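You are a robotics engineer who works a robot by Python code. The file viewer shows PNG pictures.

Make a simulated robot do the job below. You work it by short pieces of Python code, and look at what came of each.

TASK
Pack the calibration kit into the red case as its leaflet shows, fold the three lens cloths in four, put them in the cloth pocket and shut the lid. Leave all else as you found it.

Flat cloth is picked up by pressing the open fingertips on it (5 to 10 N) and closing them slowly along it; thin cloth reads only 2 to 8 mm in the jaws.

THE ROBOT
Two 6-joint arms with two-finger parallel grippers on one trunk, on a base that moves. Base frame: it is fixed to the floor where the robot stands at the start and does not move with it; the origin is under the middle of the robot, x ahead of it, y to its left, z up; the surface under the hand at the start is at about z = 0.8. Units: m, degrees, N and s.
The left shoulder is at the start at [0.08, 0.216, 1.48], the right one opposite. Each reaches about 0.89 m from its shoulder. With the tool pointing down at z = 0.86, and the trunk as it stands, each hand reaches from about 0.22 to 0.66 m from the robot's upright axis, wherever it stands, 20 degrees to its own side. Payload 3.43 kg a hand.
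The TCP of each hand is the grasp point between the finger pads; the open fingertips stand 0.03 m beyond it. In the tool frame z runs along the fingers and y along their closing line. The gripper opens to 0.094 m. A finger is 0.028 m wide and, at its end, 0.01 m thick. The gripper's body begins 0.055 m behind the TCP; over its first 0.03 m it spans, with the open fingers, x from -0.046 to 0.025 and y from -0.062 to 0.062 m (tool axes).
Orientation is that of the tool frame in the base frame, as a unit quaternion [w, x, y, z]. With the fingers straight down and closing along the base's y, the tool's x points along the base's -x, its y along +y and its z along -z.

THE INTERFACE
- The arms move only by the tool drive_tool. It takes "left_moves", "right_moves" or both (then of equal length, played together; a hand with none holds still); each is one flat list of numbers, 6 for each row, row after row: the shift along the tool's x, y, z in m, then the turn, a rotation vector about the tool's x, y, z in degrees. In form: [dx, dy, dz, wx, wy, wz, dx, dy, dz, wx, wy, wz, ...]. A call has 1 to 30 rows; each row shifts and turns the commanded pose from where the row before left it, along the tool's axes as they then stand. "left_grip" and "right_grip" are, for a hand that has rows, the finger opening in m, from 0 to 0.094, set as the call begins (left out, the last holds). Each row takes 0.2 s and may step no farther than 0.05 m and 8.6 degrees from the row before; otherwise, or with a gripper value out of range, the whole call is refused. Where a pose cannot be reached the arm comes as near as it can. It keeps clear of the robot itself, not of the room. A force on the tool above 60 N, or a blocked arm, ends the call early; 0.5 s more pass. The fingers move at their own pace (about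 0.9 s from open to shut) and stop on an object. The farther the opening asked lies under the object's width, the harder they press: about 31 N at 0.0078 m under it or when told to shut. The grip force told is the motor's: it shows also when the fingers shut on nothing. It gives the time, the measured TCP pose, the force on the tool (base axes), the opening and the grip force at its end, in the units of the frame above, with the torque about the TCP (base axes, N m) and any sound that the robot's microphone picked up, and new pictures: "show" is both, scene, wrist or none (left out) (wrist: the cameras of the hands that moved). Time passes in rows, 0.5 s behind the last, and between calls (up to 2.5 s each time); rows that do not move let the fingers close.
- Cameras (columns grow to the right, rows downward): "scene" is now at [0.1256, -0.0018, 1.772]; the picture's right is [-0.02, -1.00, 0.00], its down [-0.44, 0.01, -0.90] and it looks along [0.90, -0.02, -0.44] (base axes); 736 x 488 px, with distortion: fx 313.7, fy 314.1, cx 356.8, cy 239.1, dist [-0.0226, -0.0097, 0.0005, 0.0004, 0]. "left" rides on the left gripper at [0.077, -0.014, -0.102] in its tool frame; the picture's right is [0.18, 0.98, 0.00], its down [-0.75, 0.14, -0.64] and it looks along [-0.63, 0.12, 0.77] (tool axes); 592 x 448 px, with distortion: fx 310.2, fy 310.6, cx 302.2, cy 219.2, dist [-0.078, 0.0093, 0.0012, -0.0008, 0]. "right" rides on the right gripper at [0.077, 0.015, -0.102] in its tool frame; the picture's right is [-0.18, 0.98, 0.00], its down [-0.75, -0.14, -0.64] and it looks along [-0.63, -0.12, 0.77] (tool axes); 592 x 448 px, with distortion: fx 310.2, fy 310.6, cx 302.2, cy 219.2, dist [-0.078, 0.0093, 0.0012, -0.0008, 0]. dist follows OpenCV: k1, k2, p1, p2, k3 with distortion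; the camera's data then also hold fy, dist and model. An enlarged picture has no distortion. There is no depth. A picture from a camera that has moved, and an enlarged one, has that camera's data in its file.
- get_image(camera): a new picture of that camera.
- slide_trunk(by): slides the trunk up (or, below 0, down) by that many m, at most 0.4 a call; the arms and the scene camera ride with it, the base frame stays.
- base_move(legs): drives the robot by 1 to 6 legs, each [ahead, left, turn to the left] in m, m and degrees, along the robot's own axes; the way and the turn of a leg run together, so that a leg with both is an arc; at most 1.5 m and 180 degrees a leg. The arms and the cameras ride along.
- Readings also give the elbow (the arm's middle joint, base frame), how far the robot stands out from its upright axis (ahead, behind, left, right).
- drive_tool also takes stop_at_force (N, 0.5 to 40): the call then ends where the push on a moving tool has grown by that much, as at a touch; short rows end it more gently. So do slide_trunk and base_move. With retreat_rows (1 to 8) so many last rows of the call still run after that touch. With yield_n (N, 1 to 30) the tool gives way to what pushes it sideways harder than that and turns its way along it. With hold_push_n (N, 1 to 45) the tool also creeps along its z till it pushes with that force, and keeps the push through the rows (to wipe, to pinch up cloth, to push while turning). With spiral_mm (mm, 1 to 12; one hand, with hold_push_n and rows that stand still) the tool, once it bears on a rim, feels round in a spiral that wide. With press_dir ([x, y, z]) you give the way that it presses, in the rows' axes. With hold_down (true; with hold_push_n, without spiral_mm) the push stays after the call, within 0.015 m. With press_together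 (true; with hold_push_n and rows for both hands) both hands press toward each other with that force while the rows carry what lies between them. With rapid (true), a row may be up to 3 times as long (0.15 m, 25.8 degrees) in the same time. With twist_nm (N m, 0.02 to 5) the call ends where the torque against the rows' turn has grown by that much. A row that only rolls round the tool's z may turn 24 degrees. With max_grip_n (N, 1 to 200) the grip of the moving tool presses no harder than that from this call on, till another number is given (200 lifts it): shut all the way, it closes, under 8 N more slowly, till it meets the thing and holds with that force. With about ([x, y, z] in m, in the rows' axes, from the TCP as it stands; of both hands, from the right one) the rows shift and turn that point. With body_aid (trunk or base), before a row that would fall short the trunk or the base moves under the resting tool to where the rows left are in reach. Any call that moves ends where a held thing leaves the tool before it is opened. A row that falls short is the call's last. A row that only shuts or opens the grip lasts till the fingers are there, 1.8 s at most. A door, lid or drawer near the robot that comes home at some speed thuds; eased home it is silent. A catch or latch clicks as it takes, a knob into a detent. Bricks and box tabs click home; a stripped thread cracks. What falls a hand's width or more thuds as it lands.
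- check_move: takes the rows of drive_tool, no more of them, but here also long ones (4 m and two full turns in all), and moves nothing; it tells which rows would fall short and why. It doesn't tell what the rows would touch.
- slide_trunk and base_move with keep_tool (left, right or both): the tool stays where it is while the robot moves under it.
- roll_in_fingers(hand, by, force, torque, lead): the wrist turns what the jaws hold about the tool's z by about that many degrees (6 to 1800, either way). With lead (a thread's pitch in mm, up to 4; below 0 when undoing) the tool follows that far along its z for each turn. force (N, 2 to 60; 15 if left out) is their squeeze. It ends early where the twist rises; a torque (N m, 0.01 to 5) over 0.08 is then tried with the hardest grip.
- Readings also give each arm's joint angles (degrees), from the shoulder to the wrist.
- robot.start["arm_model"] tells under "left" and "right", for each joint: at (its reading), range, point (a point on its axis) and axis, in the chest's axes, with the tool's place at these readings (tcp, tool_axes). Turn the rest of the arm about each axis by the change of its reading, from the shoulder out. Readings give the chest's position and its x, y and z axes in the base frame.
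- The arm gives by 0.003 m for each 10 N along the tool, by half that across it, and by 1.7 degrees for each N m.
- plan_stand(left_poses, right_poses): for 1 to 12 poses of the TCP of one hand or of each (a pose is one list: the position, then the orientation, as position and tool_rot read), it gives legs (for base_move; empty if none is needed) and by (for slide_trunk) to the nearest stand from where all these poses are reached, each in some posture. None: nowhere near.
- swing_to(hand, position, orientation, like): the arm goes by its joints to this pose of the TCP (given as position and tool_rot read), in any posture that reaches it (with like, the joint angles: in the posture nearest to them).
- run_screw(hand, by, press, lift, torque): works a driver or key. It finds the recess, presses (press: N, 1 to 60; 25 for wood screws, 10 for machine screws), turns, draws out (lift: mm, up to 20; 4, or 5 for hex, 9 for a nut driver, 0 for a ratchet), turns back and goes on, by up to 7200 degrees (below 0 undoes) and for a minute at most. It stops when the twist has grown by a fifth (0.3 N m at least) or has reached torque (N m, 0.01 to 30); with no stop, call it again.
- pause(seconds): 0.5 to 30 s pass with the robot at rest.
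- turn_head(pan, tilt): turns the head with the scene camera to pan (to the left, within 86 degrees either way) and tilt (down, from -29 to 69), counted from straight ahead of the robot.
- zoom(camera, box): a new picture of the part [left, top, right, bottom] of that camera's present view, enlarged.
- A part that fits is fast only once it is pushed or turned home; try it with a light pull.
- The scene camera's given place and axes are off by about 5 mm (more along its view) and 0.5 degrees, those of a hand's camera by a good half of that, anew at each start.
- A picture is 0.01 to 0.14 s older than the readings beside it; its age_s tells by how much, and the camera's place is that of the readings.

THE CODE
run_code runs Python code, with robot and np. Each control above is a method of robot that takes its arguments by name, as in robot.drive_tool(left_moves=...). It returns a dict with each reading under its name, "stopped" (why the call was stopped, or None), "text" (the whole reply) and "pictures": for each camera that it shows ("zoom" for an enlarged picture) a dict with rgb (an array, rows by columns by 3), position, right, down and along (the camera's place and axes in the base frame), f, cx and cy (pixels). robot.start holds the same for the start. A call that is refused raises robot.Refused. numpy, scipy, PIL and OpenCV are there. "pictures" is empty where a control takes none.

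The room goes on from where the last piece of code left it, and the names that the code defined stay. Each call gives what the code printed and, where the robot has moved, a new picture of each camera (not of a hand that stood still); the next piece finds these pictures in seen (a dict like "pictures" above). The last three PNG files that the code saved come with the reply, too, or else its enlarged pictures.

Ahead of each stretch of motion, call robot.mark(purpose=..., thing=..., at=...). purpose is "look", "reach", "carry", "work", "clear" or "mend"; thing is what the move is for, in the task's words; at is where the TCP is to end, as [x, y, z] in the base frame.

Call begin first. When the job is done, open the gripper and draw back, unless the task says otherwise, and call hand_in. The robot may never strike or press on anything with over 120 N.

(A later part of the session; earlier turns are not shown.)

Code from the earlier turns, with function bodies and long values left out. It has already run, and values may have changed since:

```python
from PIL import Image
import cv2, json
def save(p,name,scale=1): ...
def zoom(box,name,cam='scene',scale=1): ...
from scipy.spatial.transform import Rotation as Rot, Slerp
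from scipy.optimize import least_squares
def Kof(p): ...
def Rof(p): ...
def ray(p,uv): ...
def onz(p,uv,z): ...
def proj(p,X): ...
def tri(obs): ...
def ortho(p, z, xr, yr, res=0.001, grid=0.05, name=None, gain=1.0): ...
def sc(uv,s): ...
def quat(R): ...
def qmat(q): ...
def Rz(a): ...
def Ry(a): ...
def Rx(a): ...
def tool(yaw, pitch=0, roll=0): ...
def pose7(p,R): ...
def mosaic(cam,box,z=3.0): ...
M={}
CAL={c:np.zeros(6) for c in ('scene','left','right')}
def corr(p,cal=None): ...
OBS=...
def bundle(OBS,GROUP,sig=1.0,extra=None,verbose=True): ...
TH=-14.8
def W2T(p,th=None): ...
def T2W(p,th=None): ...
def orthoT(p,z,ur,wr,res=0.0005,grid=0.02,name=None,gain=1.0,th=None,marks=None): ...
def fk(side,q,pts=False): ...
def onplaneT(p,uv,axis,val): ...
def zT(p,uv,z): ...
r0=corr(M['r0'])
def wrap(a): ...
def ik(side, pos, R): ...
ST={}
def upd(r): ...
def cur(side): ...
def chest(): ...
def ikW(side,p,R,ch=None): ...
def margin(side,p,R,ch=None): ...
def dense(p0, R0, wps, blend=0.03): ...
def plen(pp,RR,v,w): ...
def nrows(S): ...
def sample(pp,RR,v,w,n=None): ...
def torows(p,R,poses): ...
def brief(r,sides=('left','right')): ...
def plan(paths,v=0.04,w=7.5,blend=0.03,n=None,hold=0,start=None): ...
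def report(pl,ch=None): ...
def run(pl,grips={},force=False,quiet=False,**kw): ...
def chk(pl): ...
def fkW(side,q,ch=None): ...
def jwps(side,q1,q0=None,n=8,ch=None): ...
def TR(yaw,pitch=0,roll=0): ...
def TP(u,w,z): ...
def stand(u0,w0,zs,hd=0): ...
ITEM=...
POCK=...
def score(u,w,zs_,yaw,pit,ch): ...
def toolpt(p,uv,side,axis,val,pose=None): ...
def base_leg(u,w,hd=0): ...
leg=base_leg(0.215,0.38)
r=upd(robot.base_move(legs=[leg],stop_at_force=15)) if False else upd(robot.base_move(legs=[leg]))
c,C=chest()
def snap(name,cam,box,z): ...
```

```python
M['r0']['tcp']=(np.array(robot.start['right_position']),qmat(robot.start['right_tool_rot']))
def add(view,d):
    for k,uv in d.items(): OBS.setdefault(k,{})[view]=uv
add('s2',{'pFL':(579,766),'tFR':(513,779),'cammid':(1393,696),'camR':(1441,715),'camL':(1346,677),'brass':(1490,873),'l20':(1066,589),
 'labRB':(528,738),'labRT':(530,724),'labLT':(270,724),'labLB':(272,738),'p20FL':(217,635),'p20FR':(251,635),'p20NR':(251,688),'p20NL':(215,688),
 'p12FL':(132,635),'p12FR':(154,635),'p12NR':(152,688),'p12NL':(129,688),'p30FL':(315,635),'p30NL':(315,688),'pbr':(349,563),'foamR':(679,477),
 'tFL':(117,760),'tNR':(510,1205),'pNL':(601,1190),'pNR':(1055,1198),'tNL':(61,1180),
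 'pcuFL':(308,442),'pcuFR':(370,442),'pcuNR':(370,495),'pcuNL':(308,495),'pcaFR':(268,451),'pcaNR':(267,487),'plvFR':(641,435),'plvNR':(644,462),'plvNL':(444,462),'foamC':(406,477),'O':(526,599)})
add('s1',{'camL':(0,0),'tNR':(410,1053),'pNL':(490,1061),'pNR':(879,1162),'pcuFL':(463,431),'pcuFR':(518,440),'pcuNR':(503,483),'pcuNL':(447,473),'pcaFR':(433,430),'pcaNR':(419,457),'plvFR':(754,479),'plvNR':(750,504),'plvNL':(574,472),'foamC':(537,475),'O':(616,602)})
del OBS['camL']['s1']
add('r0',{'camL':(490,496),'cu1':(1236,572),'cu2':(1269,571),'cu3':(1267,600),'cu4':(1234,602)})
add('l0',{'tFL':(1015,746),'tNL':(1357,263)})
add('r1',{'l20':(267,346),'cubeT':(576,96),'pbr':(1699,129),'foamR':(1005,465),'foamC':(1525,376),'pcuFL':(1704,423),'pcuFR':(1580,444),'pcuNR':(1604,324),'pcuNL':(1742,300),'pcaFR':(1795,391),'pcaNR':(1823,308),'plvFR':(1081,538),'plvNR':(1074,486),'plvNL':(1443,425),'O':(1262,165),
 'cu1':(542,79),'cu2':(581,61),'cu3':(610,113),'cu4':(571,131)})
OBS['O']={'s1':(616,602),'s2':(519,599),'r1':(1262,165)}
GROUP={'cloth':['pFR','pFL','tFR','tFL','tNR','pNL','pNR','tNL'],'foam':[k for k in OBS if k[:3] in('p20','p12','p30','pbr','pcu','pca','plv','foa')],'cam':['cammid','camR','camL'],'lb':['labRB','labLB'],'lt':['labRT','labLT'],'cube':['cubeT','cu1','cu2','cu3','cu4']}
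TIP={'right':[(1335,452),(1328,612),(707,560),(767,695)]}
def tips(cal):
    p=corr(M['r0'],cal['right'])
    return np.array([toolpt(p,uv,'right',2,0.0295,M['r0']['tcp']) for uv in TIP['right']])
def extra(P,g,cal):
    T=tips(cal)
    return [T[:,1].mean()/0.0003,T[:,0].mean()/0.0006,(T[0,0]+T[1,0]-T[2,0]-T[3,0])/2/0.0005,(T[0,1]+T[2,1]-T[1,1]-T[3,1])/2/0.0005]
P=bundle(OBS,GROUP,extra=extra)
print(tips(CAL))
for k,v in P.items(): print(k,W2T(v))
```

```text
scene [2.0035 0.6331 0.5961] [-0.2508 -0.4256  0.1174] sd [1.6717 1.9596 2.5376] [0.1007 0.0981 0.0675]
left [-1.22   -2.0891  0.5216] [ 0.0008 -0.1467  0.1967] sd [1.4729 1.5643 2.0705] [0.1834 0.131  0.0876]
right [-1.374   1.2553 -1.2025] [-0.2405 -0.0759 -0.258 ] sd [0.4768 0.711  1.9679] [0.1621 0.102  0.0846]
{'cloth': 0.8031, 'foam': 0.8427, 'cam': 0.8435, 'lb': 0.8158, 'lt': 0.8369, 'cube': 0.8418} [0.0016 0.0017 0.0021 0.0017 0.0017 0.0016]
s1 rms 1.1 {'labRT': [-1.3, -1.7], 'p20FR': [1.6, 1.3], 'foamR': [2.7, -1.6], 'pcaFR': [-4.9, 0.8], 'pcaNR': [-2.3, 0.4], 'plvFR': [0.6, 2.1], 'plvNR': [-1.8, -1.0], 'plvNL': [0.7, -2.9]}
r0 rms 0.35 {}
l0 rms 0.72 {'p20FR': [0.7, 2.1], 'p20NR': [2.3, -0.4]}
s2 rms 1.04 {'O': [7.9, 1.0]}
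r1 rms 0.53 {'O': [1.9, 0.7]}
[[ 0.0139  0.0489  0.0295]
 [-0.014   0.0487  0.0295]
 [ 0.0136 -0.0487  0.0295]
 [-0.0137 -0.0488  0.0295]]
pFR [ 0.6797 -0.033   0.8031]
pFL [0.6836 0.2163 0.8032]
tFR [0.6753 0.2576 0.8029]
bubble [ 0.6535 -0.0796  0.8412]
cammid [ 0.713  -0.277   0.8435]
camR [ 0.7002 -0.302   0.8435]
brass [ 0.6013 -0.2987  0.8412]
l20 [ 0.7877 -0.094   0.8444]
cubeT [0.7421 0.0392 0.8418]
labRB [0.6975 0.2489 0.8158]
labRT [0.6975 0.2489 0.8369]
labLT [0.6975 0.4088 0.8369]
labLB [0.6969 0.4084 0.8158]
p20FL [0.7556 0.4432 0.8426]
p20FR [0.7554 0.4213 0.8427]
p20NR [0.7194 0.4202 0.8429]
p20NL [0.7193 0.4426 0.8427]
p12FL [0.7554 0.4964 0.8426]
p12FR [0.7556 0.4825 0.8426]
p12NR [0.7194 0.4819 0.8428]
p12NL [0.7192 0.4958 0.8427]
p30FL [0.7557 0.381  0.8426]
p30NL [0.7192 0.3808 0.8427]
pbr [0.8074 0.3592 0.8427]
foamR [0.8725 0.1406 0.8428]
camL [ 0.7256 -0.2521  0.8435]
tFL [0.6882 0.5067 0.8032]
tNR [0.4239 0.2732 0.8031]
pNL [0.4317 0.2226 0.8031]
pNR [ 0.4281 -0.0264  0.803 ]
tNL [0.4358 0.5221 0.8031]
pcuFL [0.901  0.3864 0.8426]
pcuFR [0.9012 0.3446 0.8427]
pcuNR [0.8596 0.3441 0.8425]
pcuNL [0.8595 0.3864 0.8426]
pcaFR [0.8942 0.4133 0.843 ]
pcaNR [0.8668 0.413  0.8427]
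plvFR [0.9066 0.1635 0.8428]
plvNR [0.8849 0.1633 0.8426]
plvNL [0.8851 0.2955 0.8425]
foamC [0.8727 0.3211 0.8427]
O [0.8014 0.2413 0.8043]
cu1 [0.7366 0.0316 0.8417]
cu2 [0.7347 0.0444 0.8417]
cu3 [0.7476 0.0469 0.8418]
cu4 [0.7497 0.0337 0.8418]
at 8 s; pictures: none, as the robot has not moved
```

```python
from scipy.ndimage import map_coordinates, gaussian_filter
def hit_box(o,X,c,R,half,eps=0.0005):
    # does the segment from o to each X pass through the box?
    ol=R.T@(o-c); d=(X-o)@R; Ln=np.linalg.norm(d,axis=1)
    with np.errstate(divide='ignore',invalid='ignore'):
        t1=(-np.array(half)-ol)/d;t2=(np.array(half)-ol)/d
    tn=np.nanmax(np.minimum(t1,t2),1);tf=np.nanmin(np.maximum(t1,t2),1)
    return (tn<tf)&(tf>0)&(tn<1-eps/Ln)
def hand_boxes(p):
    if 'tcp' not in p: return []
    c,R=p['tcp'];w=p.get('width',0.094)/2
    B=[]
    for sg in(1,-1):
        B.append((c+R@np.array([0,sg*(w+0.0058),0.016]),R,(0.0152,0.0072,0.016)))
        B.append((c+R@np.array([0,sg*(w+0.010),-0.025]),R,(0.017,0.0115,0.034)))
        B.append((c+R@np.array([0,sg*(w+0.008),-0.06]),R,(0.019,0.016,0.016)))
    B.append((c+R@np.array([0,0,-0.07]),R,(0.027,0.06,0.019)))
    return B
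def smooth(p,s):
    key='_g%.1f'%s
    if key not in p: p[key]=np.sqrt(cv2.GaussianBlur(p['rgb'].astype(np.float32),(0,0),s)+4)*16
    return p[key]
def measure(p,X,T,search=6,s=1.2,thr=1.5,occ=[]):
    q=corr(p); uv=proj(q,X); t=proj(q,X+T*0.0005)-uv; t/=np.linalg.norm(t,axis=1,keepdims=True)+1e-12
    n=np.c_[-t[:,1],t[:,0]]; G=smooth(p,s); H,W=G.shape[:2]
    ok=(uv[:,0]>search+4)&(uv[:,0]<W-search-5)&(uv[:,1]>search+4)&(uv[:,1]<H-search-5)
    for b in hand_boxes(p)+list(occ): ok&=~hit_box(q['position'],X,*b)
    k=np.arange(-search-1,search+1.01,0.5); prof=0
    for a in(-3,-1.5,0,1.5,3):
        pts=uv[:,None]+n[:,None]*k[None,:,None]+t[:,None]*a
        prof=prof+np.stack([map_coordinates(G[...,c],[pts[...,1],pts[...,0]],order=1,mode='nearest') for c in range(3)],-1)/5
    ok&=prof.sum(-1).min(1)>3*32.5
    g=np.linalg.norm(prof[:,2:]-prof[:,:-2],axis=-1); kk=k[1:-1]
    gw=g*np.exp(-(kk/search)**2*0.7)
    i=np.clip(gw.argmax(1),1,len(kk)-2); ar=np.arange(len(i))
    for _ in range(2): i=np.clip(i+(g[ar,i+1]>g[ar,i]).astype(int)-(g[ar,i-1]>g[ar,i]).astype(int),1,len(kk)-2)
    a,b,c=g[ar,i-1],g[ar,i],g[ar,i+1]
    ok&=(b>=a)&(b>=c)&(b>thr)
    off=kk[i]+0.5*np.clip(0.5*(a-c)/(a-2*b+c-1e-9),-1,1)
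    return uv+n*off[:,None],n,ok,b
def seg(a,b,n=None,m=0.12):
    a=np.array(a,float);b=np.array(b,float);L=np.linalg.norm(b-a)
    if n is None: n=10
    t=np.linspace(m,1-m,n)[:,None]; return a+(b-a)*t,np.tile((b-a)/L,(n,1))
def rect(cx,cy,a,b,z,n=10):
    c=[(cx+a/2,cy+b/2,z),(cx+a/2,cy-b/2,z),(cx-a/2,cy-b/2,z),(cx-a/2,cy+b/2,z)]
    return [seg(c[i],c[(i+1)%4],n) for i in range(4)]
def circ(cx,cy,d,z,n=32,a0=0,a1=360):
    t=np.radians(np.linspace(a0,a1,n,endpoint=False)); return [(np.c_[cx+d/2*np.cos(t),cy+d/2*np.sin(t),np.full(n,z)],np.c_[-np.sin(t),np.cos(t),0*t])]
def cat(L): return np.vstack([l[0] for l in L]),np.vstack([l[1] for l in L])
C0=np.array([0.81,0.33])
PK={'camera':[0.8806,0.459,0.028,0.092],'cube':[0.8804,0.3653,0.042,0.042],'level':[0.8958,0.2295,0.022,0.132],'red':[0.8074,0.482,0.044],'yellow':[0.8074,0.417,0.034],'brass':[0.8074,0.3592,0.026],
    'b12':[0.7374,0.489,0.037,0.014],'b20':[0.7374,0.4318,0.037,0.022],'b30':[0.7374,0.365,0.037,0.032]}
CASE=np.array([0,0,0.8427,0.]) # du,dw,z,dyaw
def case_xf(cs):
    R=Rz(TH+cs[3]); return TP(C0[0]+cs[0],C0[1]+cs[1],cs[2]),R
def case_edges(PK,cs,keys=None):
    L=[]
    for k in (keys or PK):
        v=PK[k]; L+= rect(v[0]-C0[0],v[1]-C0[1],v[2],v[3],0) if len(v)==4 else circ(v[0]-C0[0],v[1]-C0[1],v[2],0)
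    X,T=cat(L); c,R=case_xf(cs); return X@R.T+c,T@R.T
def overlay(p,X,meas=None,ok=None,name='o.png',pad=60,scale=None,gain=1.3,X2=None):
    uv=proj(corr(p),X); H,W=p['rgb'].shape[:2]
    ins=(uv[:,0]>0)&(uv[:,0]<W)&(uv[:,1]>0)&(uv[:,1]<H)
    lo=np.maximum(uv[ins].min(0)-pad,0).astype(int);hi=np.minimum(uv[ins].max(0)+pad,[W,H]).astype(int)
    if scale is None: scale=min(3,1200/max(hi-lo))
    im=cv2.resize(np.clip(p['rgb'][lo[1]:hi[1],lo[0]:hi[0]]*float(gain),0,255).astype(np.uint8),None,fx=scale,fy=scale,interpolation=cv2.INTER_CUBIC)
    def dot(a,col,r=1.5):
        a=((a-lo+0.5)*scale-0.5)*16
        if abs(a).max()<1e6: cv2.circle(im,(int(a[0]),int(a[1])),int(r*16),col,-1,cv2.LINE_AA,4)
    for i,a in enumerate(uv): dot(a,(0,255,0) if ok is None or ok[i] else (255,0,255))
    if X2 is not None:
        for a in proj(corr(p),X2): dot(a,(0,200,255))
    if name: Image.fromarray(im).save(name)
    return im
ims=[]
for v in('s2','r1'):
    X,T=case_edges(PK,CASE); m,n,ok,g=measure(M[v],X,T)
    e=((m-proj(corr(M[v]),X))*n).sum(1); print(v,ok.sum(),np.std(e[ok]),np.percentile(g[ok],[10,50]))
    overlay(M[v],X,m,ok,name=v+'.png')
```

```text
s2 336 0.4941788506394411 [11.7595 21.7742]
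r1 157 0.8342450839589732 [10.5243 17.8918]
at 8 s; pictures: s2.png, r1.png
```

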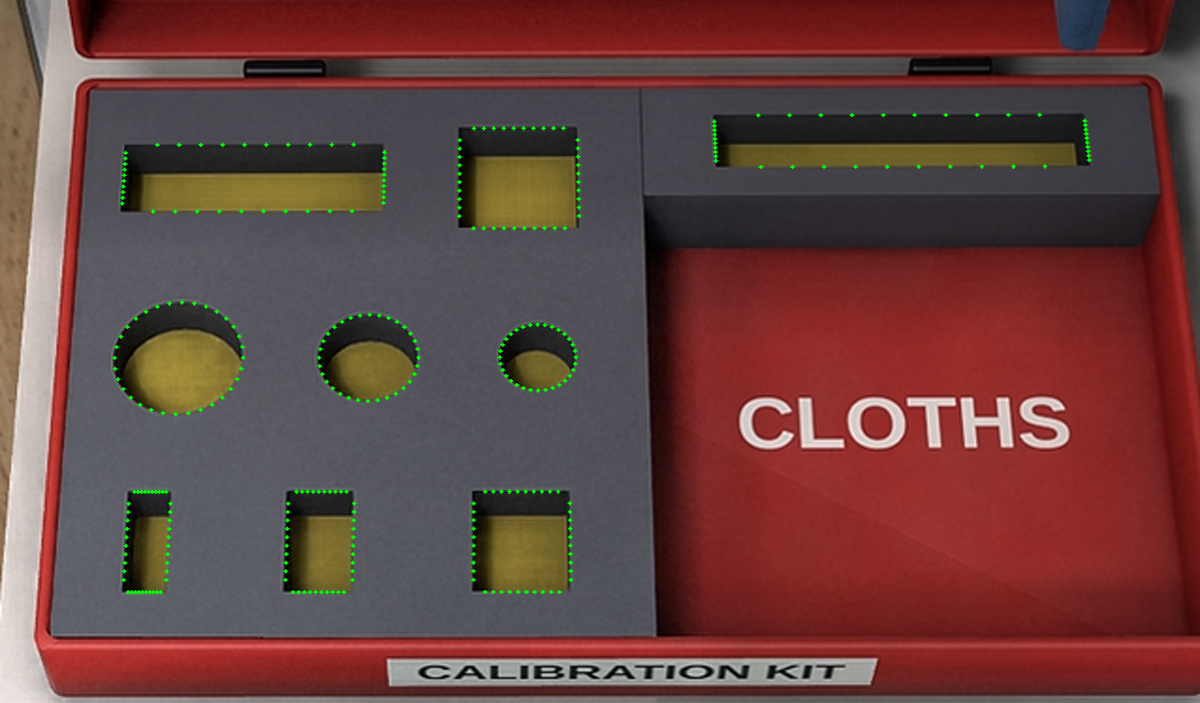

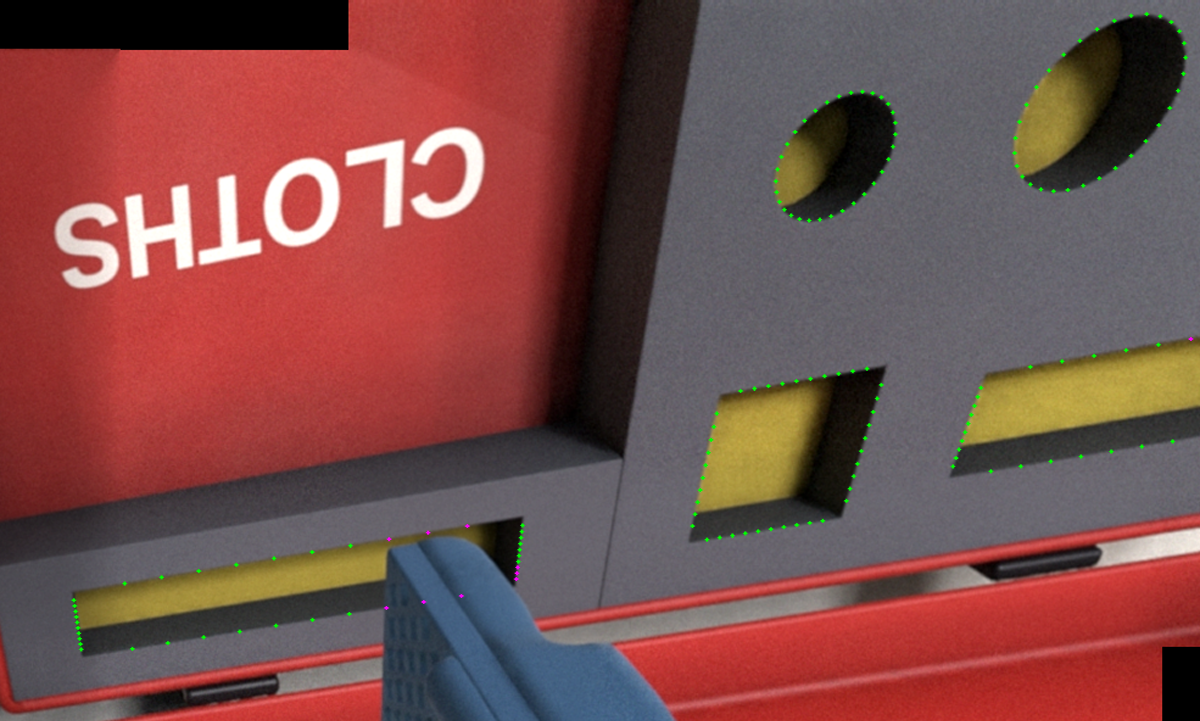

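```python
def fit(views,model,x0,prior=None,searches=(8,4,3),s=1.2,thr=1.5,occ=[],show=None,verbose=True,gain=1.3):
    # model(x, view) -> X,T ; prior: sd per parameter
    x0=np.array(x0,float);x=x0.copy()
    for se in searches:
        ms=[]
        for p in views:
            X,T=model(x,p); ms.append(measure(p,X,T,se,s,thr,occ))
        cp=[corr(p) for p in views]
        def f(x):
            r=[((m[0]-proj(q,model(x,p)[0]))*m[1]).sum(1)[m[2]] for p,q,m in zip(views,cp,ms)]
            if prior is not None: r.append((x-x0)/np.array(prior))
            return np.concatenate(r)
        sol=least_squares(f,x,loss='cauchy',f_scale=max(0.7,se/6),x_scale='jac',diff_step=None); x=sol.x
    e=sol.fun[:sum(m[2].sum() for m in ms)]
    if verbose: print('n',len(e),'med|e| %.2f'%np.median(abs(e)),'inl %.2f'%np.mean(abs(e)<1.5),'x',x)
    if show:
        for i,(p,m) in enumerate(zip(views,ms)): overlay(p,model(x,p)[0],m[0],m[2],name=show if i==0 else str(i)+show,gain=gain)
    return x
keys=list(PK)
def mk(x):
    d={k:list(PK[k]) for k in keys}
    for i,k in enumerate(keys):
        d[k][0]+=x[2*i];d[k][1]+=x[2*i+1]
        for j in range(2,len(d[k])): d[k][j]+=x[18]
    return d
x=fit([M['s1'],M['s2']],lambda x,p:case_edges(mk(x),[0,0,x[19],x[20]]),np.r_[np.zeros(19),0.8427,0],prior=[0.002]*19+[0.002,0.3])
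PK=mk(x);CASE=np.array([0,0,x[19],x[20]])
for k in PK: print(k,np.array(PK[k]))
def floor_edges(x,p):
    L=[]
    for k in('camera','cube','level','b30','b20'):
        v=PK[k]; L.append(rect(v[0]-C0[0],v[1]-C0[1],v[2],v[3],-x[0])[0])
    X,T=cat(L); c,R=case_xf(CASE); return X@R.T+c,T@R.T
for v in('s1','s2'): fit([M[v]],floor_edges,[0.019],searches=(4,3))
def cube_model(x,p):
    # x: u,w,ztop,yaw
    a=0.04;L=[]
    for t in(-a/6,a/6):
        for i in range(3):
            lo,hi=-a/2+i*a/3,-a/2+(i+1)*a/3
            L+=[seg((t,lo,0),(t,hi,0),4,0.25),seg((lo,t,0),(hi,t,0),4,0.25)]
    X,T=cat(L);R=Rz(TH+x[3]); return X@R.T+TP(x[0],x[1],x[2]),T@R.T
xc=fit([M['r0'],M['r1'],M['s1']],cube_model,[0.7421,0.0392,0.8418,10],show='c.png')
```

```text
n 672 med|e| 0.12 inl 1.00 x [-0.0002  0.0003 -0.      0.0002 -0.0003  0.0001 -0.0002  0.0002 -0.0001  0.0003 -0.      0.0001 -0.      0.0001 -0.      0.0004 -0.      0.0002 -0.0002
  0.8433  0.0228]
camera [0.8804 0.4593 0.0278 0.0918]
cube [0.8804 0.3655 0.0418 0.0418]
level [0.8955 0.2296 0.0218 0.1318]
red [0.8072 0.4822 0.0438]
yellow [0.8073 0.4173 0.0338]
brass [0.8074 0.3593 0.0258]
b12 [0.7374 0.4891 0.0368 0.0138]
b20 [0.7374 0.4322 0.0368 0.0218]
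b30 [0.7374 0.3652 0.0368 0.0318]
n 48 med|e| 0.07 inl 1.00 x [0.0183]
n 50 med|e| 0.04 inl 1.00 x [0.0182]
n 144 med|e| 0.50 inl 1.00 x [0.7424 0.039  0.8419 9.6165]
at 8 s; pictures: c.png, 1c.png, 2c.png
```

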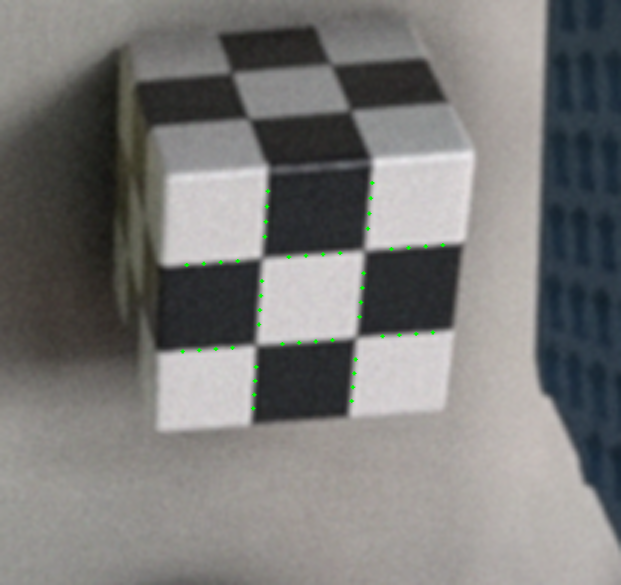

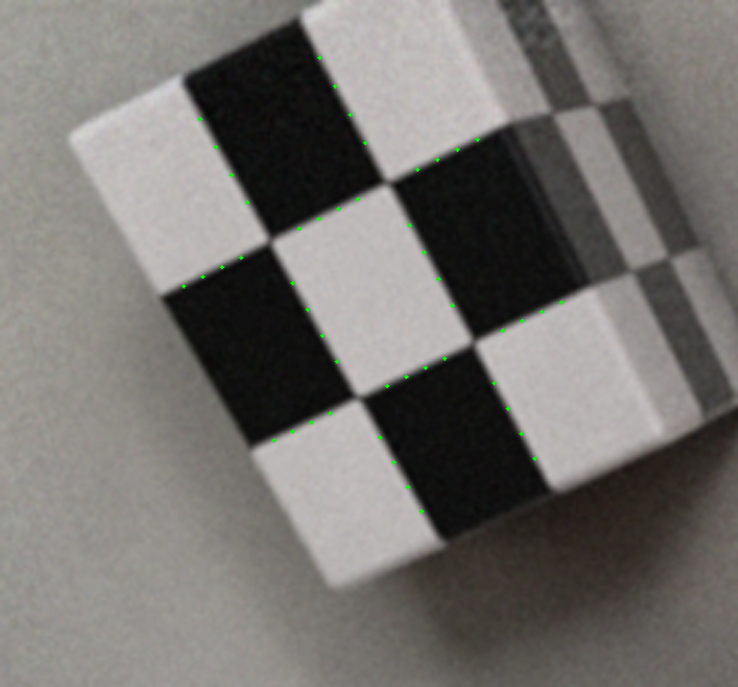

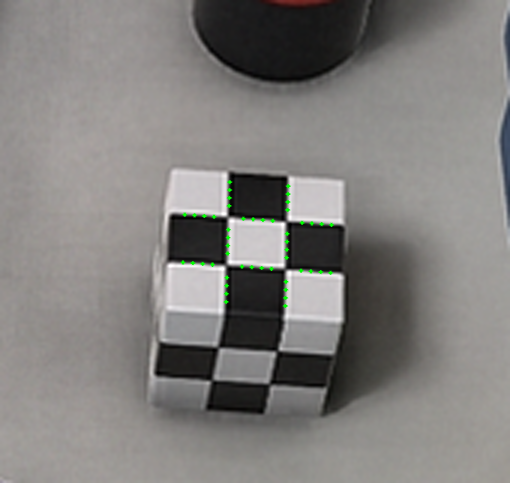

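```python
ZT=0.802
def grasp_pose(u,w,yaw,zb=None,pitch=20,tip=0.0255,fwd=0.002):
    zb=ZT if zb is None else zb
    R=TR(yaw,pitch); f=Rz(TH+yaw)[:,0]
    return TP(u,w,zb+tip)+f*fwd-0.03*R[:,2],R
def up(pose,d): return pose[0]+np.array([0,0,d]),pose[1]
def mark(purpose,thing,p): robot.mark(purpose=purpose,thing=thing,at=[round(float(x),4) for x in p])
_snap=snap
def snap(name,cam,box,z):
    m=_snap(name,cam,box,z)
    if cam!='scene': m['width']=ST[cam+'_gripper_width']
    return m
G=grasp_pose(0.7424,0.039,9.6)
mark('reach','checker cube',G[0])
pl=plan({'right':[up(G,0.05+0.17)]})
r=run(pl,{'right':0.06})
r=upd(robot.slide_trunk(by=-0.17)); brief(r)
snap('r2','right',[0,0,592,270],2.5);save(M['r2'],'a.png')
```

```text
right 5 rows; min margin 3.1 at 0 [   3.   26.    0.   88.    0. -112.   -4.] max stretch 0.541 end [  20.   11.    0.  111.   10. -104.  -26.]
t 9.7 stopped: None
right T [0.7349 0.0387 1.0756] yaw 9.7 pitch 19.7 roll -0.0 F [1.7, 0.6, -1.5] Tq [-0.08, 0.38, 0.01] w 0.0601 gf 0.0 q [20.1, 11.3, 0.0, 110.7, 9.8, -104.6, -25.6]
base [0.3038, 0.3102, -14.5] chest [0.3028, 0.3106, 1.4794] out [0.55, 0.41, 0.58, 0.4]
  > right joints allow a turn about the tool's z of: [190.0, -140.0]
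t 12.4 stopped: None
left T [0.5738 0.8768 0.8668] yaw -90.3 pitch -8.0 roll 8.0 F [0.6, -0.5, 1.3] Tq [0.04, 0.22, -0.02] w 0.0939 gf 0.0 q [45.0, 3.9, 0.0, 114.3, 0.1, -107.0, -134.9]
right T [0.7348 0.0385 0.9059] yaw 9.7 pitch 19.7 roll -0.0 F [0.3, -0.6, -0.8] Tq [0.1, 0.16, 0.09] w 0.0601 gf 0.2 q [20.2, 11.3, 0.0, 110.8, 9.8, -104.6, -25.7]
base [0.3038, 0.3101, -14.5] chest [0.3029, 0.3107, 1.3093] out [0.55, 0.41, 0.59, 0.4]
at 12 s; pictures: scene, right, left, a.png
```

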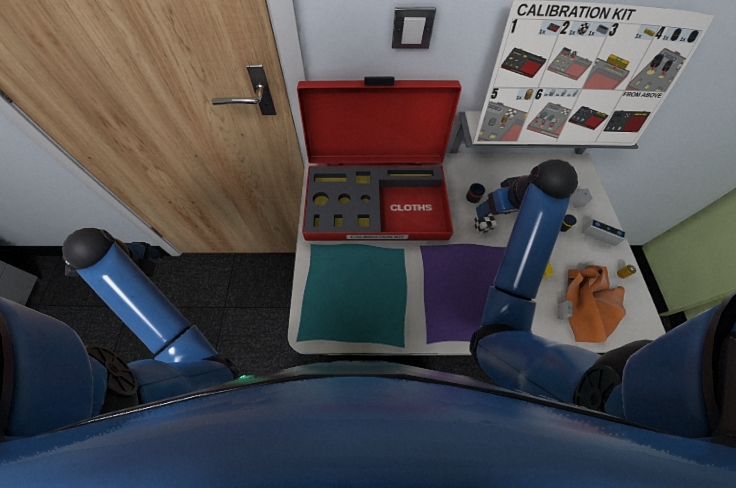

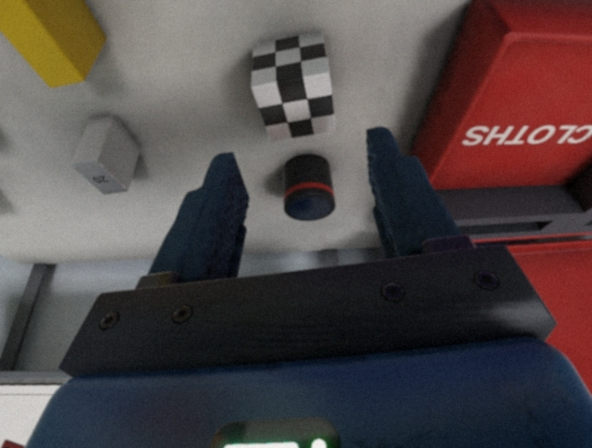

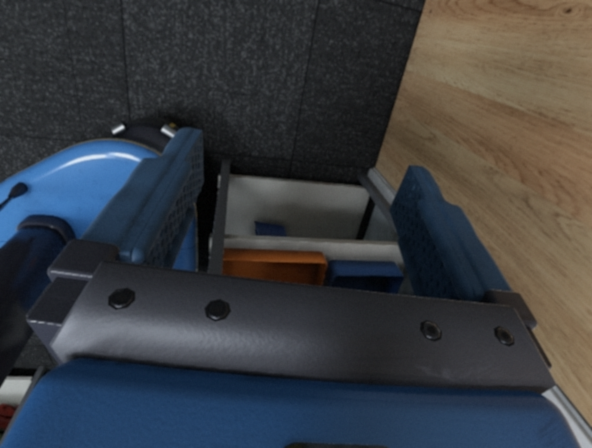

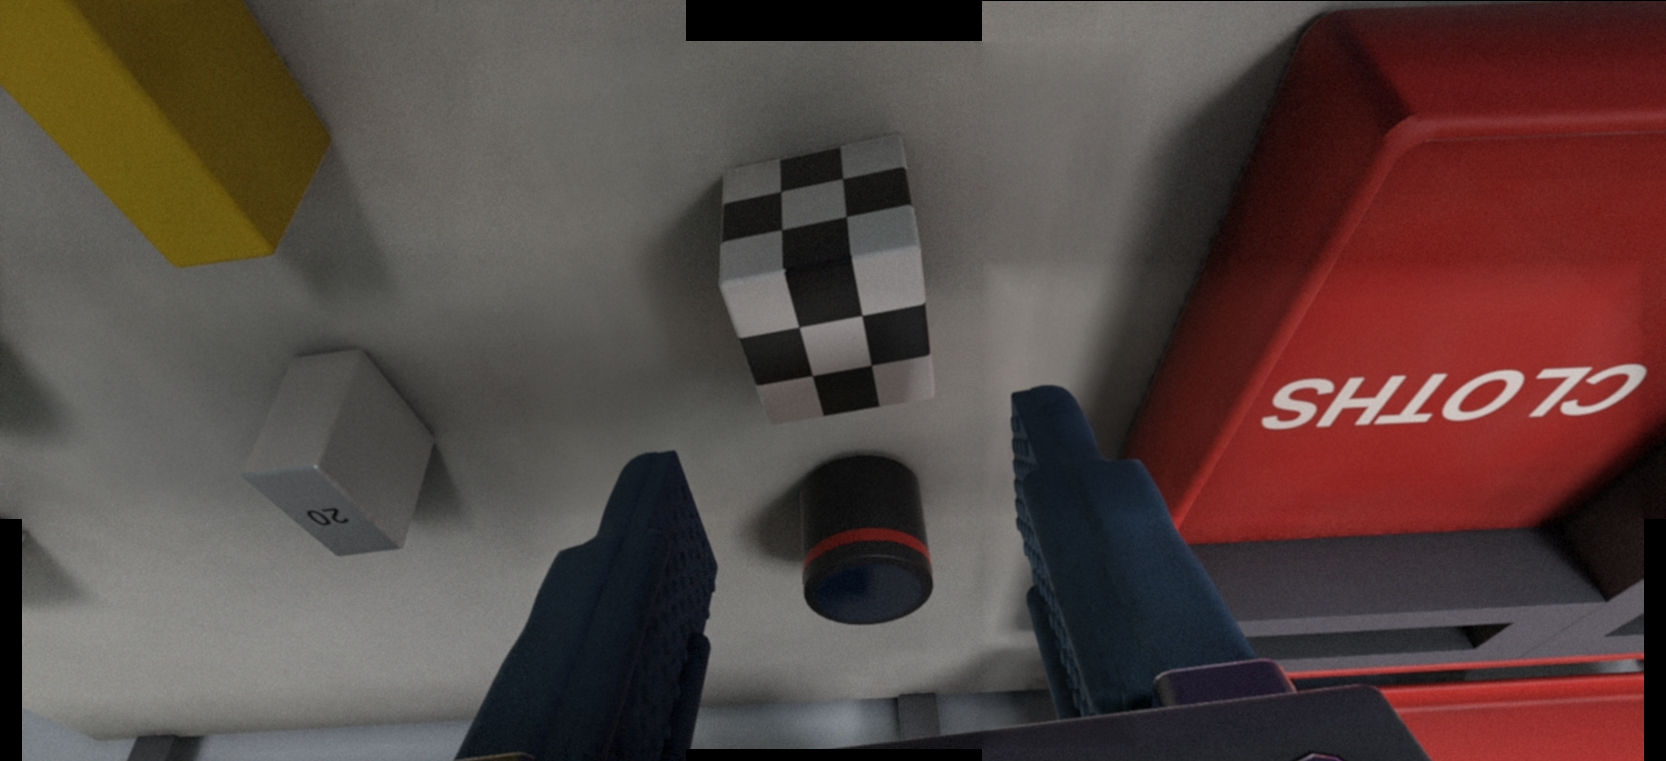

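```python
def oxf(x):
    # x: u,w,ztop,yaw[,pitch,roll]
    R=Rz(TH+x[3])
    if len(x)>=6: R=R@Ry(x[4])@Rx(x[5])
    return TP(x[0],x[1],x[2]),R
def cube_model(x,p):
    a=0.04;L=[]
    c,R=oxf(x); cl=R.T@(p['position']-c)
    for t in(-a/6,a/6):
        for i in range(3):
            lo,hi=-a/2+i*a/3,-a/2+(i+1)*a/3
            L+=[seg((t,lo,0),(t,hi,0),4,0.25),seg((lo,t,0),(hi,t,0),4,0.25)]
            if p['cam']=='right' and p.get('side',True): L+=[seg((-a/2,lo,t-a/2),(-a/2,hi,t-a/2),4,0.25),seg((-a/2,t,lo-a/2),(-a/2,t,hi-a/2),4,0.25)]
    X,T=cat(L); return X@R.T+c,T@R.T
xc2=fit([M['r2']],cube_model,xc,searches=(14,6,3),show='c.png')
fit([M['r2']],cube_model,np.r_[xc2,0,0],searches=(4,3))
snap('s3','scene',[290,150,670,365],4);save(M['s3'],'a.png')
for v in('s3',): fit([M[v]],lambda x,p:case_edges(PK,x),CASE)
```

```text
n 96 med|e| 0.33 inl 1.00 x [0.7415 0.0385 0.8407 9.7442]
n 96 med|e| 0.30 inl 1.00 x [ 0.7414  0.0385  0.8408  9.6069 -0.0957 -0.2169]
n 336 med|e| 0.12 inl 0.99 x [-0.0002  0.0002  0.843   0.0294]
at 12 s; pictures: c.png, a.png
```

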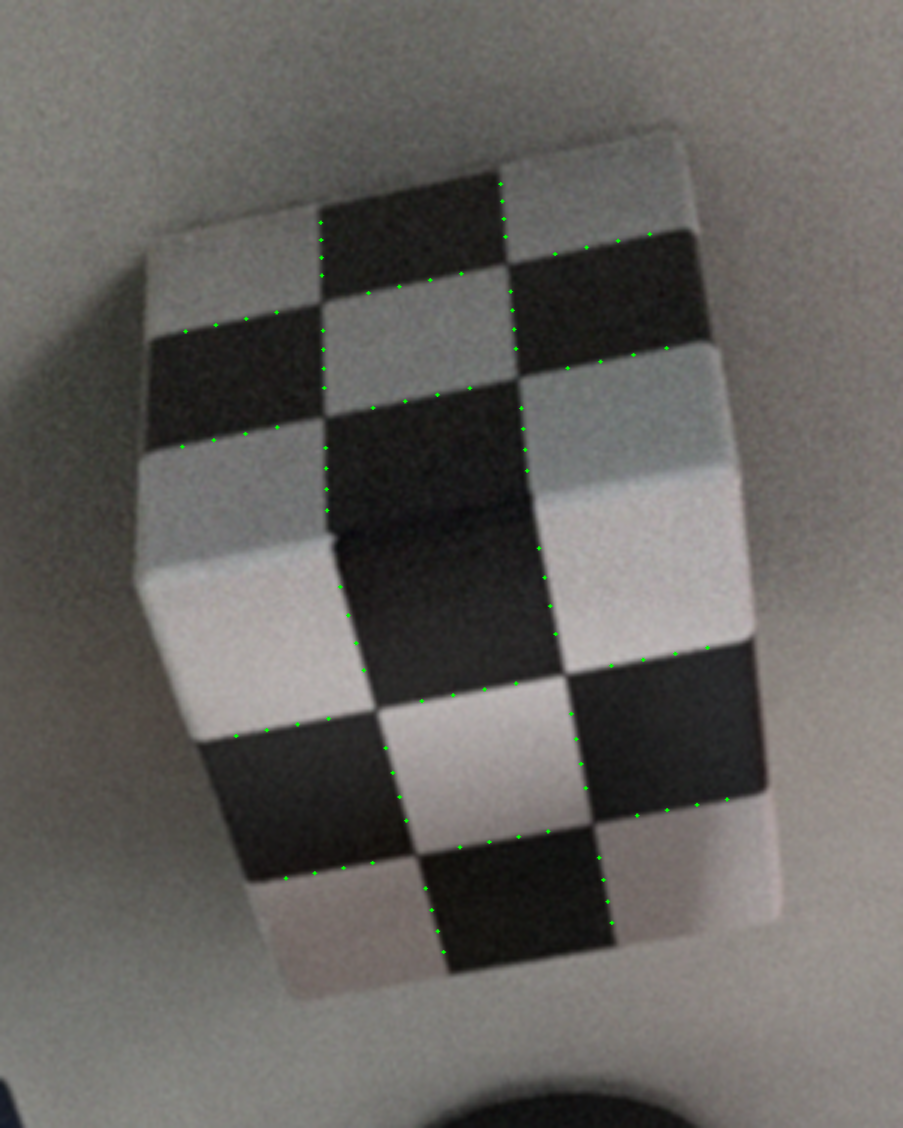

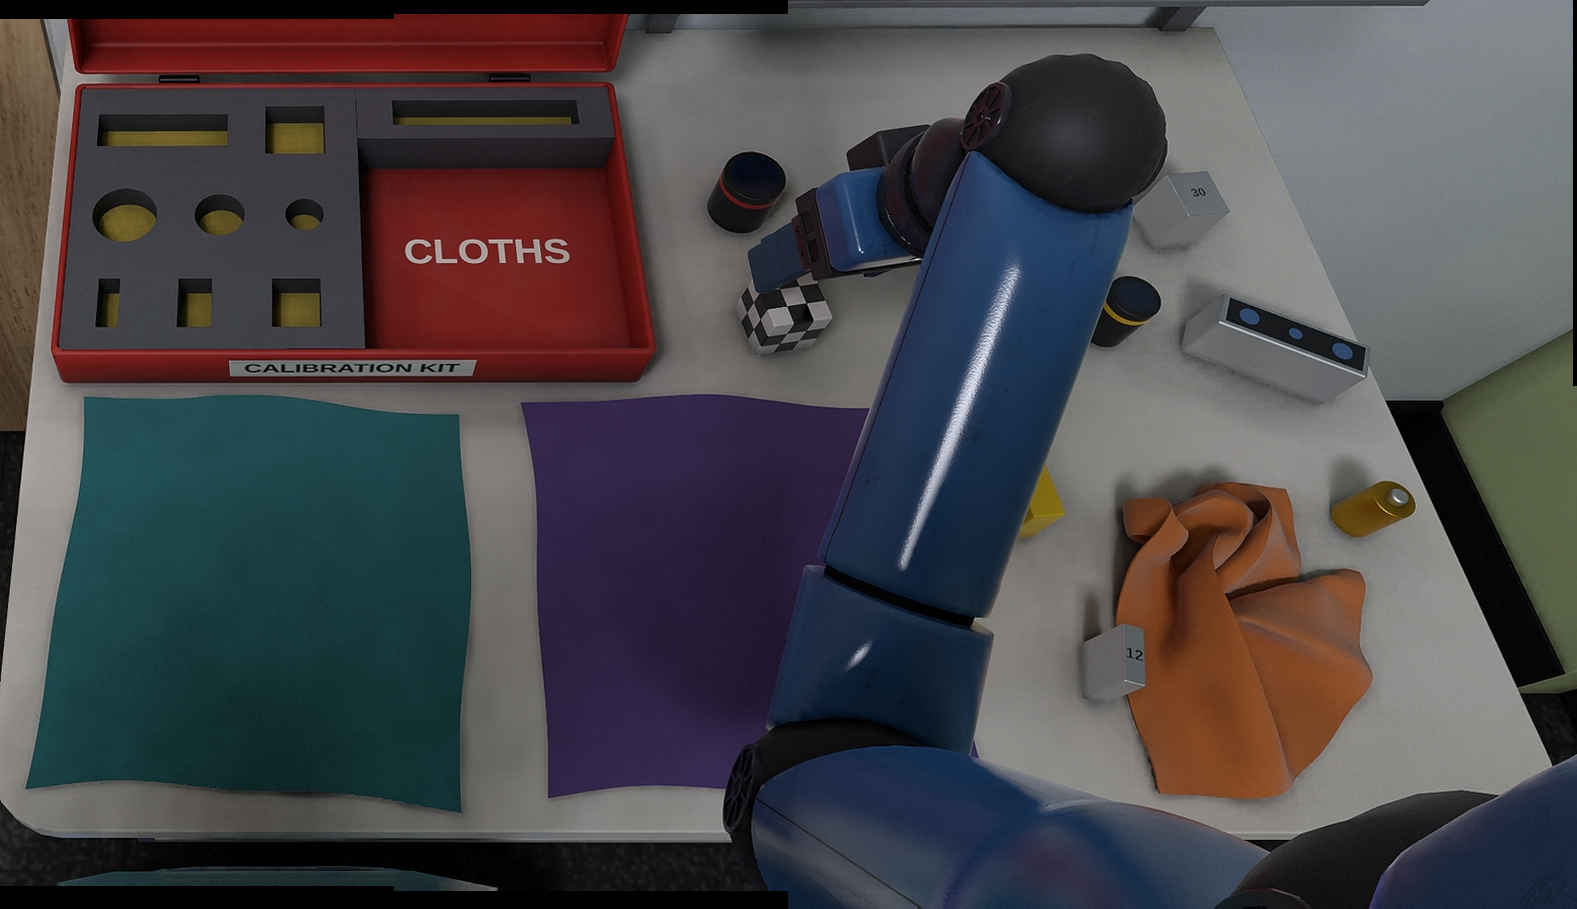

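```python
ZT=0.8007
def close(side,g,n=2,**kw):
    r=upd(robot.drive_tool(**{side+'_moves':[0.0]*6*n,side+'_grip':float(g)},**kw)); return r
G=grasp_pose(xc2[0],xc2[1],xc2[3])
mark('reach','checker cube',G[0])
r=run(plan({'right':[G]},v=0.02))
r=close('right',0.032,n=1); brief(r,['right'])
snap('h','right',[150,20,450,250],3);
xh=fit([M['h']],cube_model,np.r_[xc2,0,0],searches=(14,6,3),show='c.png')
```

```text
right 4 rows; min margin 12.1 at 0 [  20.   11.    0.  110.   10. -103.  -26.] max stretch 0.474 end [ 21.   8.   0. 105.  10. -96. -28.]
t 13.6 stopped: None
right T [0.7334 0.0369 0.8538] yaw 9.7 pitch 20.1 roll -0.1 F [1.9, 0.7, -0.1] Tq [-0.05, 0.4, 0.01] w 0.0601 gf 0.2 q [20.5, 8.0, 0.0, 105.1, 9.8, -95.3, -27.6]
base [0.3038, 0.3101, -14.5] chest [0.3031, 0.3106, 1.3093] out [0.55, 0.41, 0.59, 0.4]
  > right joints allow a turn about the tool's z of: [200.0, -140.0]
t 14.3 stopped: None
right T [0.7335 0.037  0.854 ] yaw 9.7 pitch 20.1 roll -0.1 F [1.9, 0.7, -0.6] Tq [-0.07, 0.35, -0.05] w 0.0392 gf 22.3 q [20.5, 8.0, 0.0, 105.1, 9.8, -95.4, -27.5]
base [0.3038, 0.3101, -14.5] chest [0.3031, 0.3106, 1.3093] out [0.54, 0.41, 0.59, 0.4]
  > right joints allow a turn about the tool's z of: [200.0, -140.0]
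n 96 med|e| 0.27 inl 1.00 x [ 0.7412  0.0384  0.8412  9.7161 -0.1222 -0.1266]
at 14 s; pictures: scene, right, c.png
```

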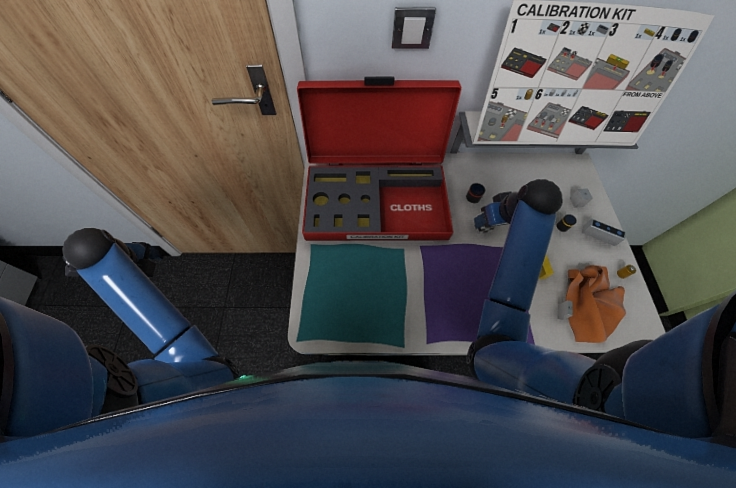

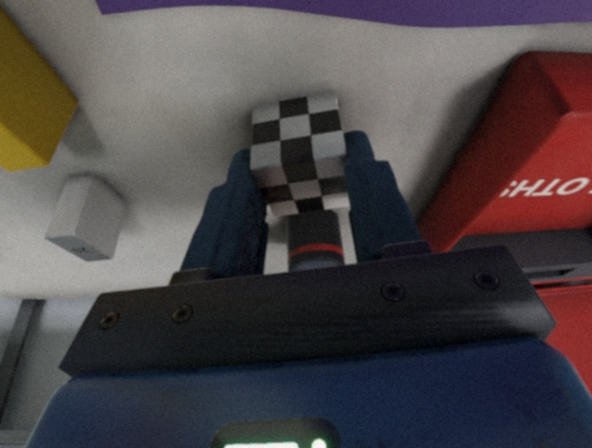

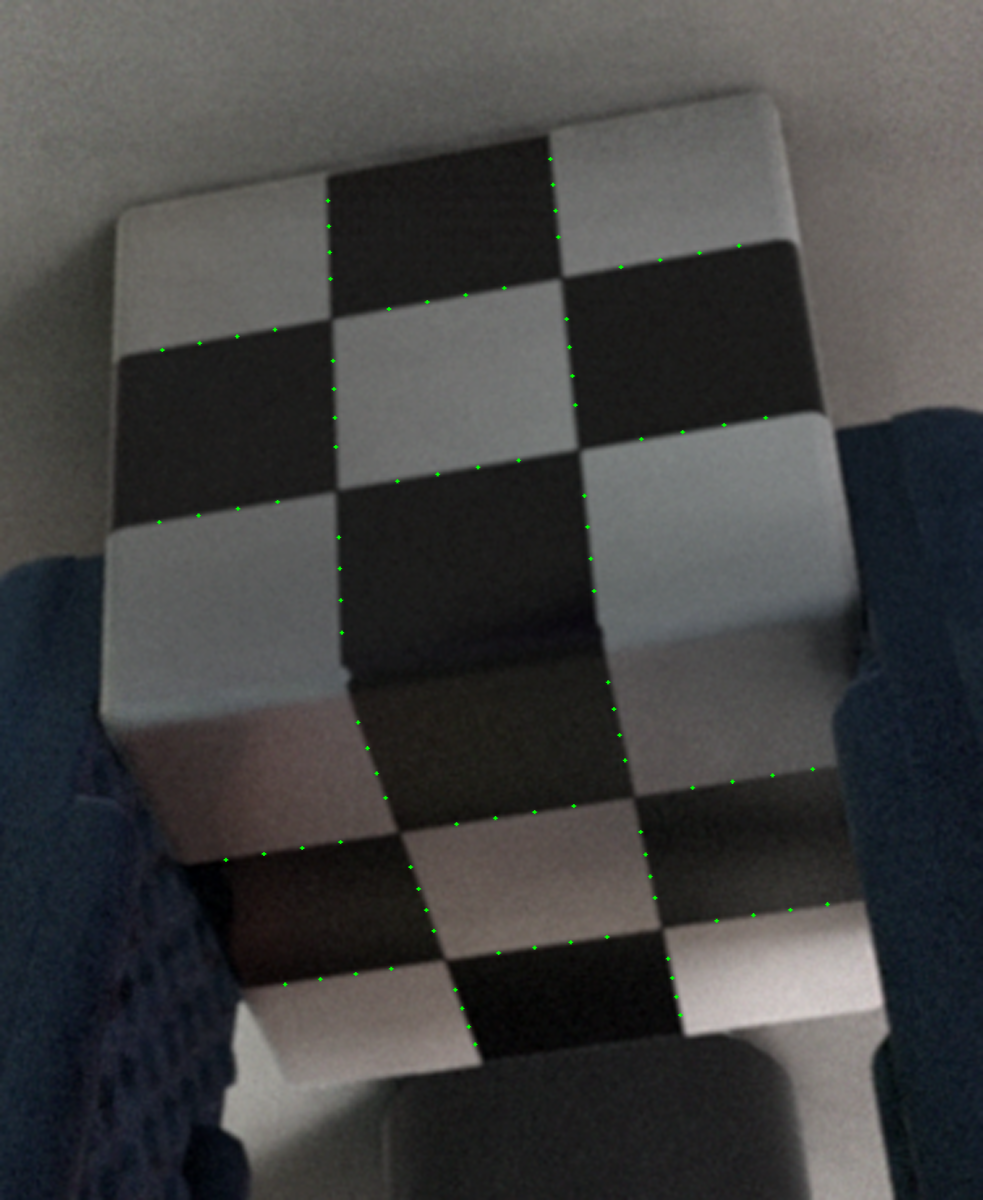

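```python
def rel_of(x,pose=None):
    p,R=cur('right') if pose is None else pose; c,Ro=oxf(x); return R.T@(c-p),R.T@Ro
def x_of(rel,pose=None):
    p,R=cur('right') if pose is None else pose; c=p+R@rel[0]; Ro=Rz(-TH)@R@rel[1]
    e=Rot.from_matrix(Ro).as_euler('ZYX',degrees=True); return np.r_[W2T(c),e]
def tcp_for(rel,x):
    c,Ro=oxf(x); R=Ro@rel[1].T; return c-R@rel[0],R
def pocket(k,cs):
    c,R=case_xf(cs); return W2T(c+R@np.array([PK[k][0]-C0[0],PK[k][1]-C0[1],0]))
rel=rel_of(xh); print(rel[0])
CW=np.array([-0.0007,-0.0003,0.8418,0.03])
pk=pocket('cube',CW)
H=tcp_for(rel,[pk[0],pk[1],pk[2]+0.04+0.012,0])
p0,R0=cur('right')
mark('carry','checker cube',tcp_for(rel,[pk[0],pk[1],pk[2]+0.022,0])[0])
pl=plan({'right':[(p0+[0,0,0.075],R0),up(H,0.022),H]},blend=0.03)
r=run(pl)
snap('h','right',[0,0,592,270],2.5)
xh=fit([M['h']],cube_model,x_of(rel),searches=(8,4,3))
def held_box(x,dims):
    c,R=oxf(x); return (c-R[:,2]*dims[2]/2,R,np.array(dims)/2+0.001)
cs=fit([M['h']],lambda x,p:case_edges(PK,x),CW,searches=(12,6,3),occ=[held_box(xh,(.04,.04,.04))],show='c.png')
print(pocket('cube',cs),rel_of(xh)[0])
```

```text
[-0.003   0.0001  0.0147]
right 12 rows; min margin 7.8 at 2 [  15.   13.    0.  113.    8. -107.  -20.] max stretch 0.586 end [-22.  34.   0.  75.  -7. -90.  21.]
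t 17.8 stopped: None
right T [0.8731 0.3651 0.9083] yaw -0.2 pitch 20.3 roll 0.2 F [1.4, 1.2, -1.3] Tq [-0.17, 0.2, -0.1] w 0.0389 gf 30.1 q [-21.5, 34.3, 0.0, 75.1, -7.3, -90.4, 20.8]
base [0.3038, 0.3101, -14.5] chest [0.3031, 0.3105, 1.3093] out [0.68, 0.41, 0.59, 0.35]
  > right joints allow a turn about the tool's z of: [150.0, -190.0]
n 96 med|e| 0.52 inl 1.00 x [ 0.8812  0.3653  0.895  -0.1993 -0.3662  0.2003]
n 95 med|e| 0.33 inl 0.99 x [-0.001   0.0001  0.8417 -0.0315]
[0.8795 0.3656 0.8417] [-0.003   0.0001  0.0153]
at 18 s; pictures: scene, right, c.png
```

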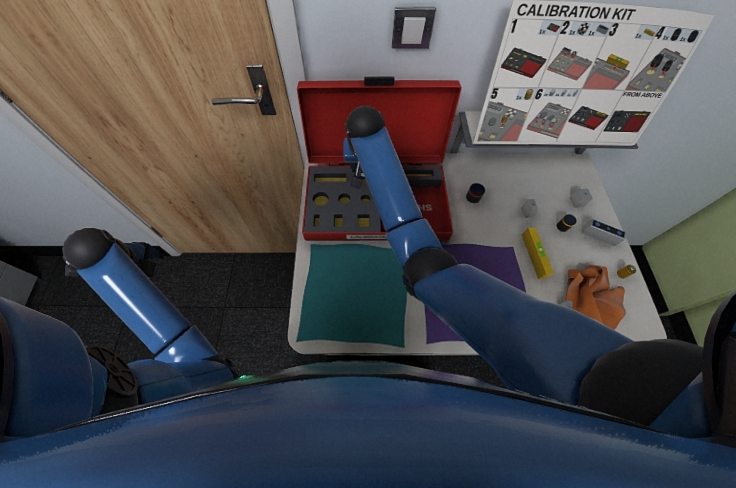

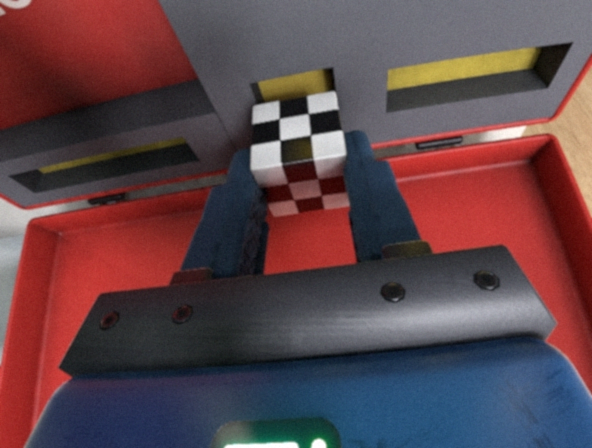

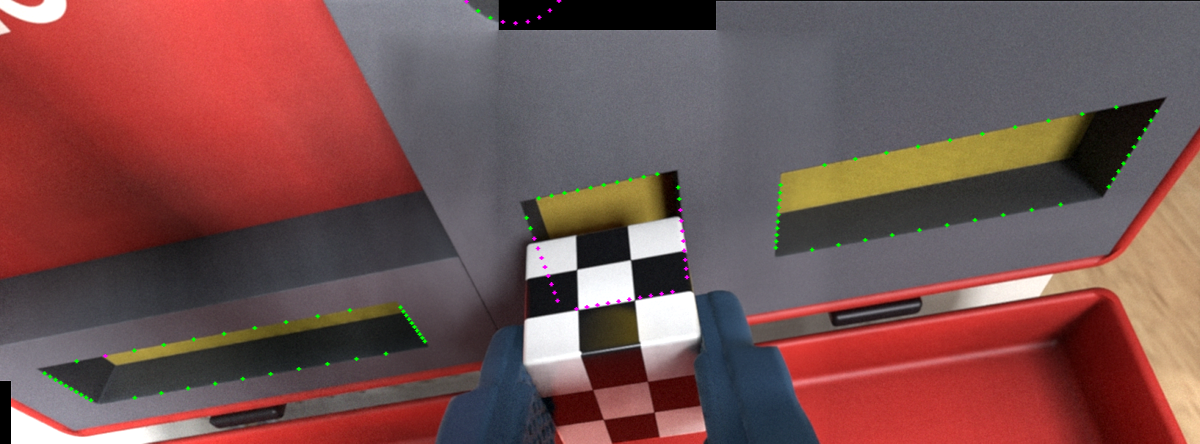

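```python
rel=rel_of(xh); pk=pocket('cube',cs)
A=tcp_for(rel,[pk[0],pk[1],pk[2]+0.04+0.003,cs[3]])
r=run(plan({'right':[A]},v=0.006))
print('err',W2T(cur('right')[0]-A[0]),x_of(rel))
snap('h','right',[0,0,592,270],2.5)
xh=fit([M['h']],cube_model,x_of(rel),searches=(4,3))
cs=fit([M['h']],lambda x,p:case_edges(PK,x),cs,searches=(6,3),occ=[held_box(xh,(.04,.04,.04))],show='c.png')
print(pocket('cube',cs),rel_of(xh)[0])
```

```text
right 2 rows; min margin 25.3 at 0 [-22.  34.   0.  74.  -7. -90.  21.] max stretch 0.589 end [-22.  34.   0.  74.  -7. -89.  21.]
t 18.5 stopped: None
right T [0.8715 0.3652 0.8975] yaw 0.3 pitch 19.7 roll 0.2 F [2.0, 0.7, -0.5] Tq [-0.12, 0.34, -0.08] w 0.0389 gf 30.6 q [-21.5, 33.9, 0.0, 73.9, -7.0, -89.3, 20.4]
base [0.3038, 0.3101, -14.5] chest [0.3034, 0.3106, 1.3093] out [0.68, 0.41, 0.59, 0.35]
  > right joints allow a turn about the tool's z of: [150.0, -190.0]
err [ 0.0001 -0.0002 -0.0006] [0.8795 0.3654 0.8841 0.271  0.2165 0.1584]
n 96 med|e| 0.49 inl 1.00 x [0.8795 0.3656 0.8843 0.264  0.25   0.1584]
n 106 med|e| 0.40 inl 0.92 x [-0.0008  0.0003  0.8419 -0.0501]
[0.8796 0.3657 0.8419] [-0.0031  0.0003  0.0151]
at 19 s; pictures: scene, right, c.png
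```

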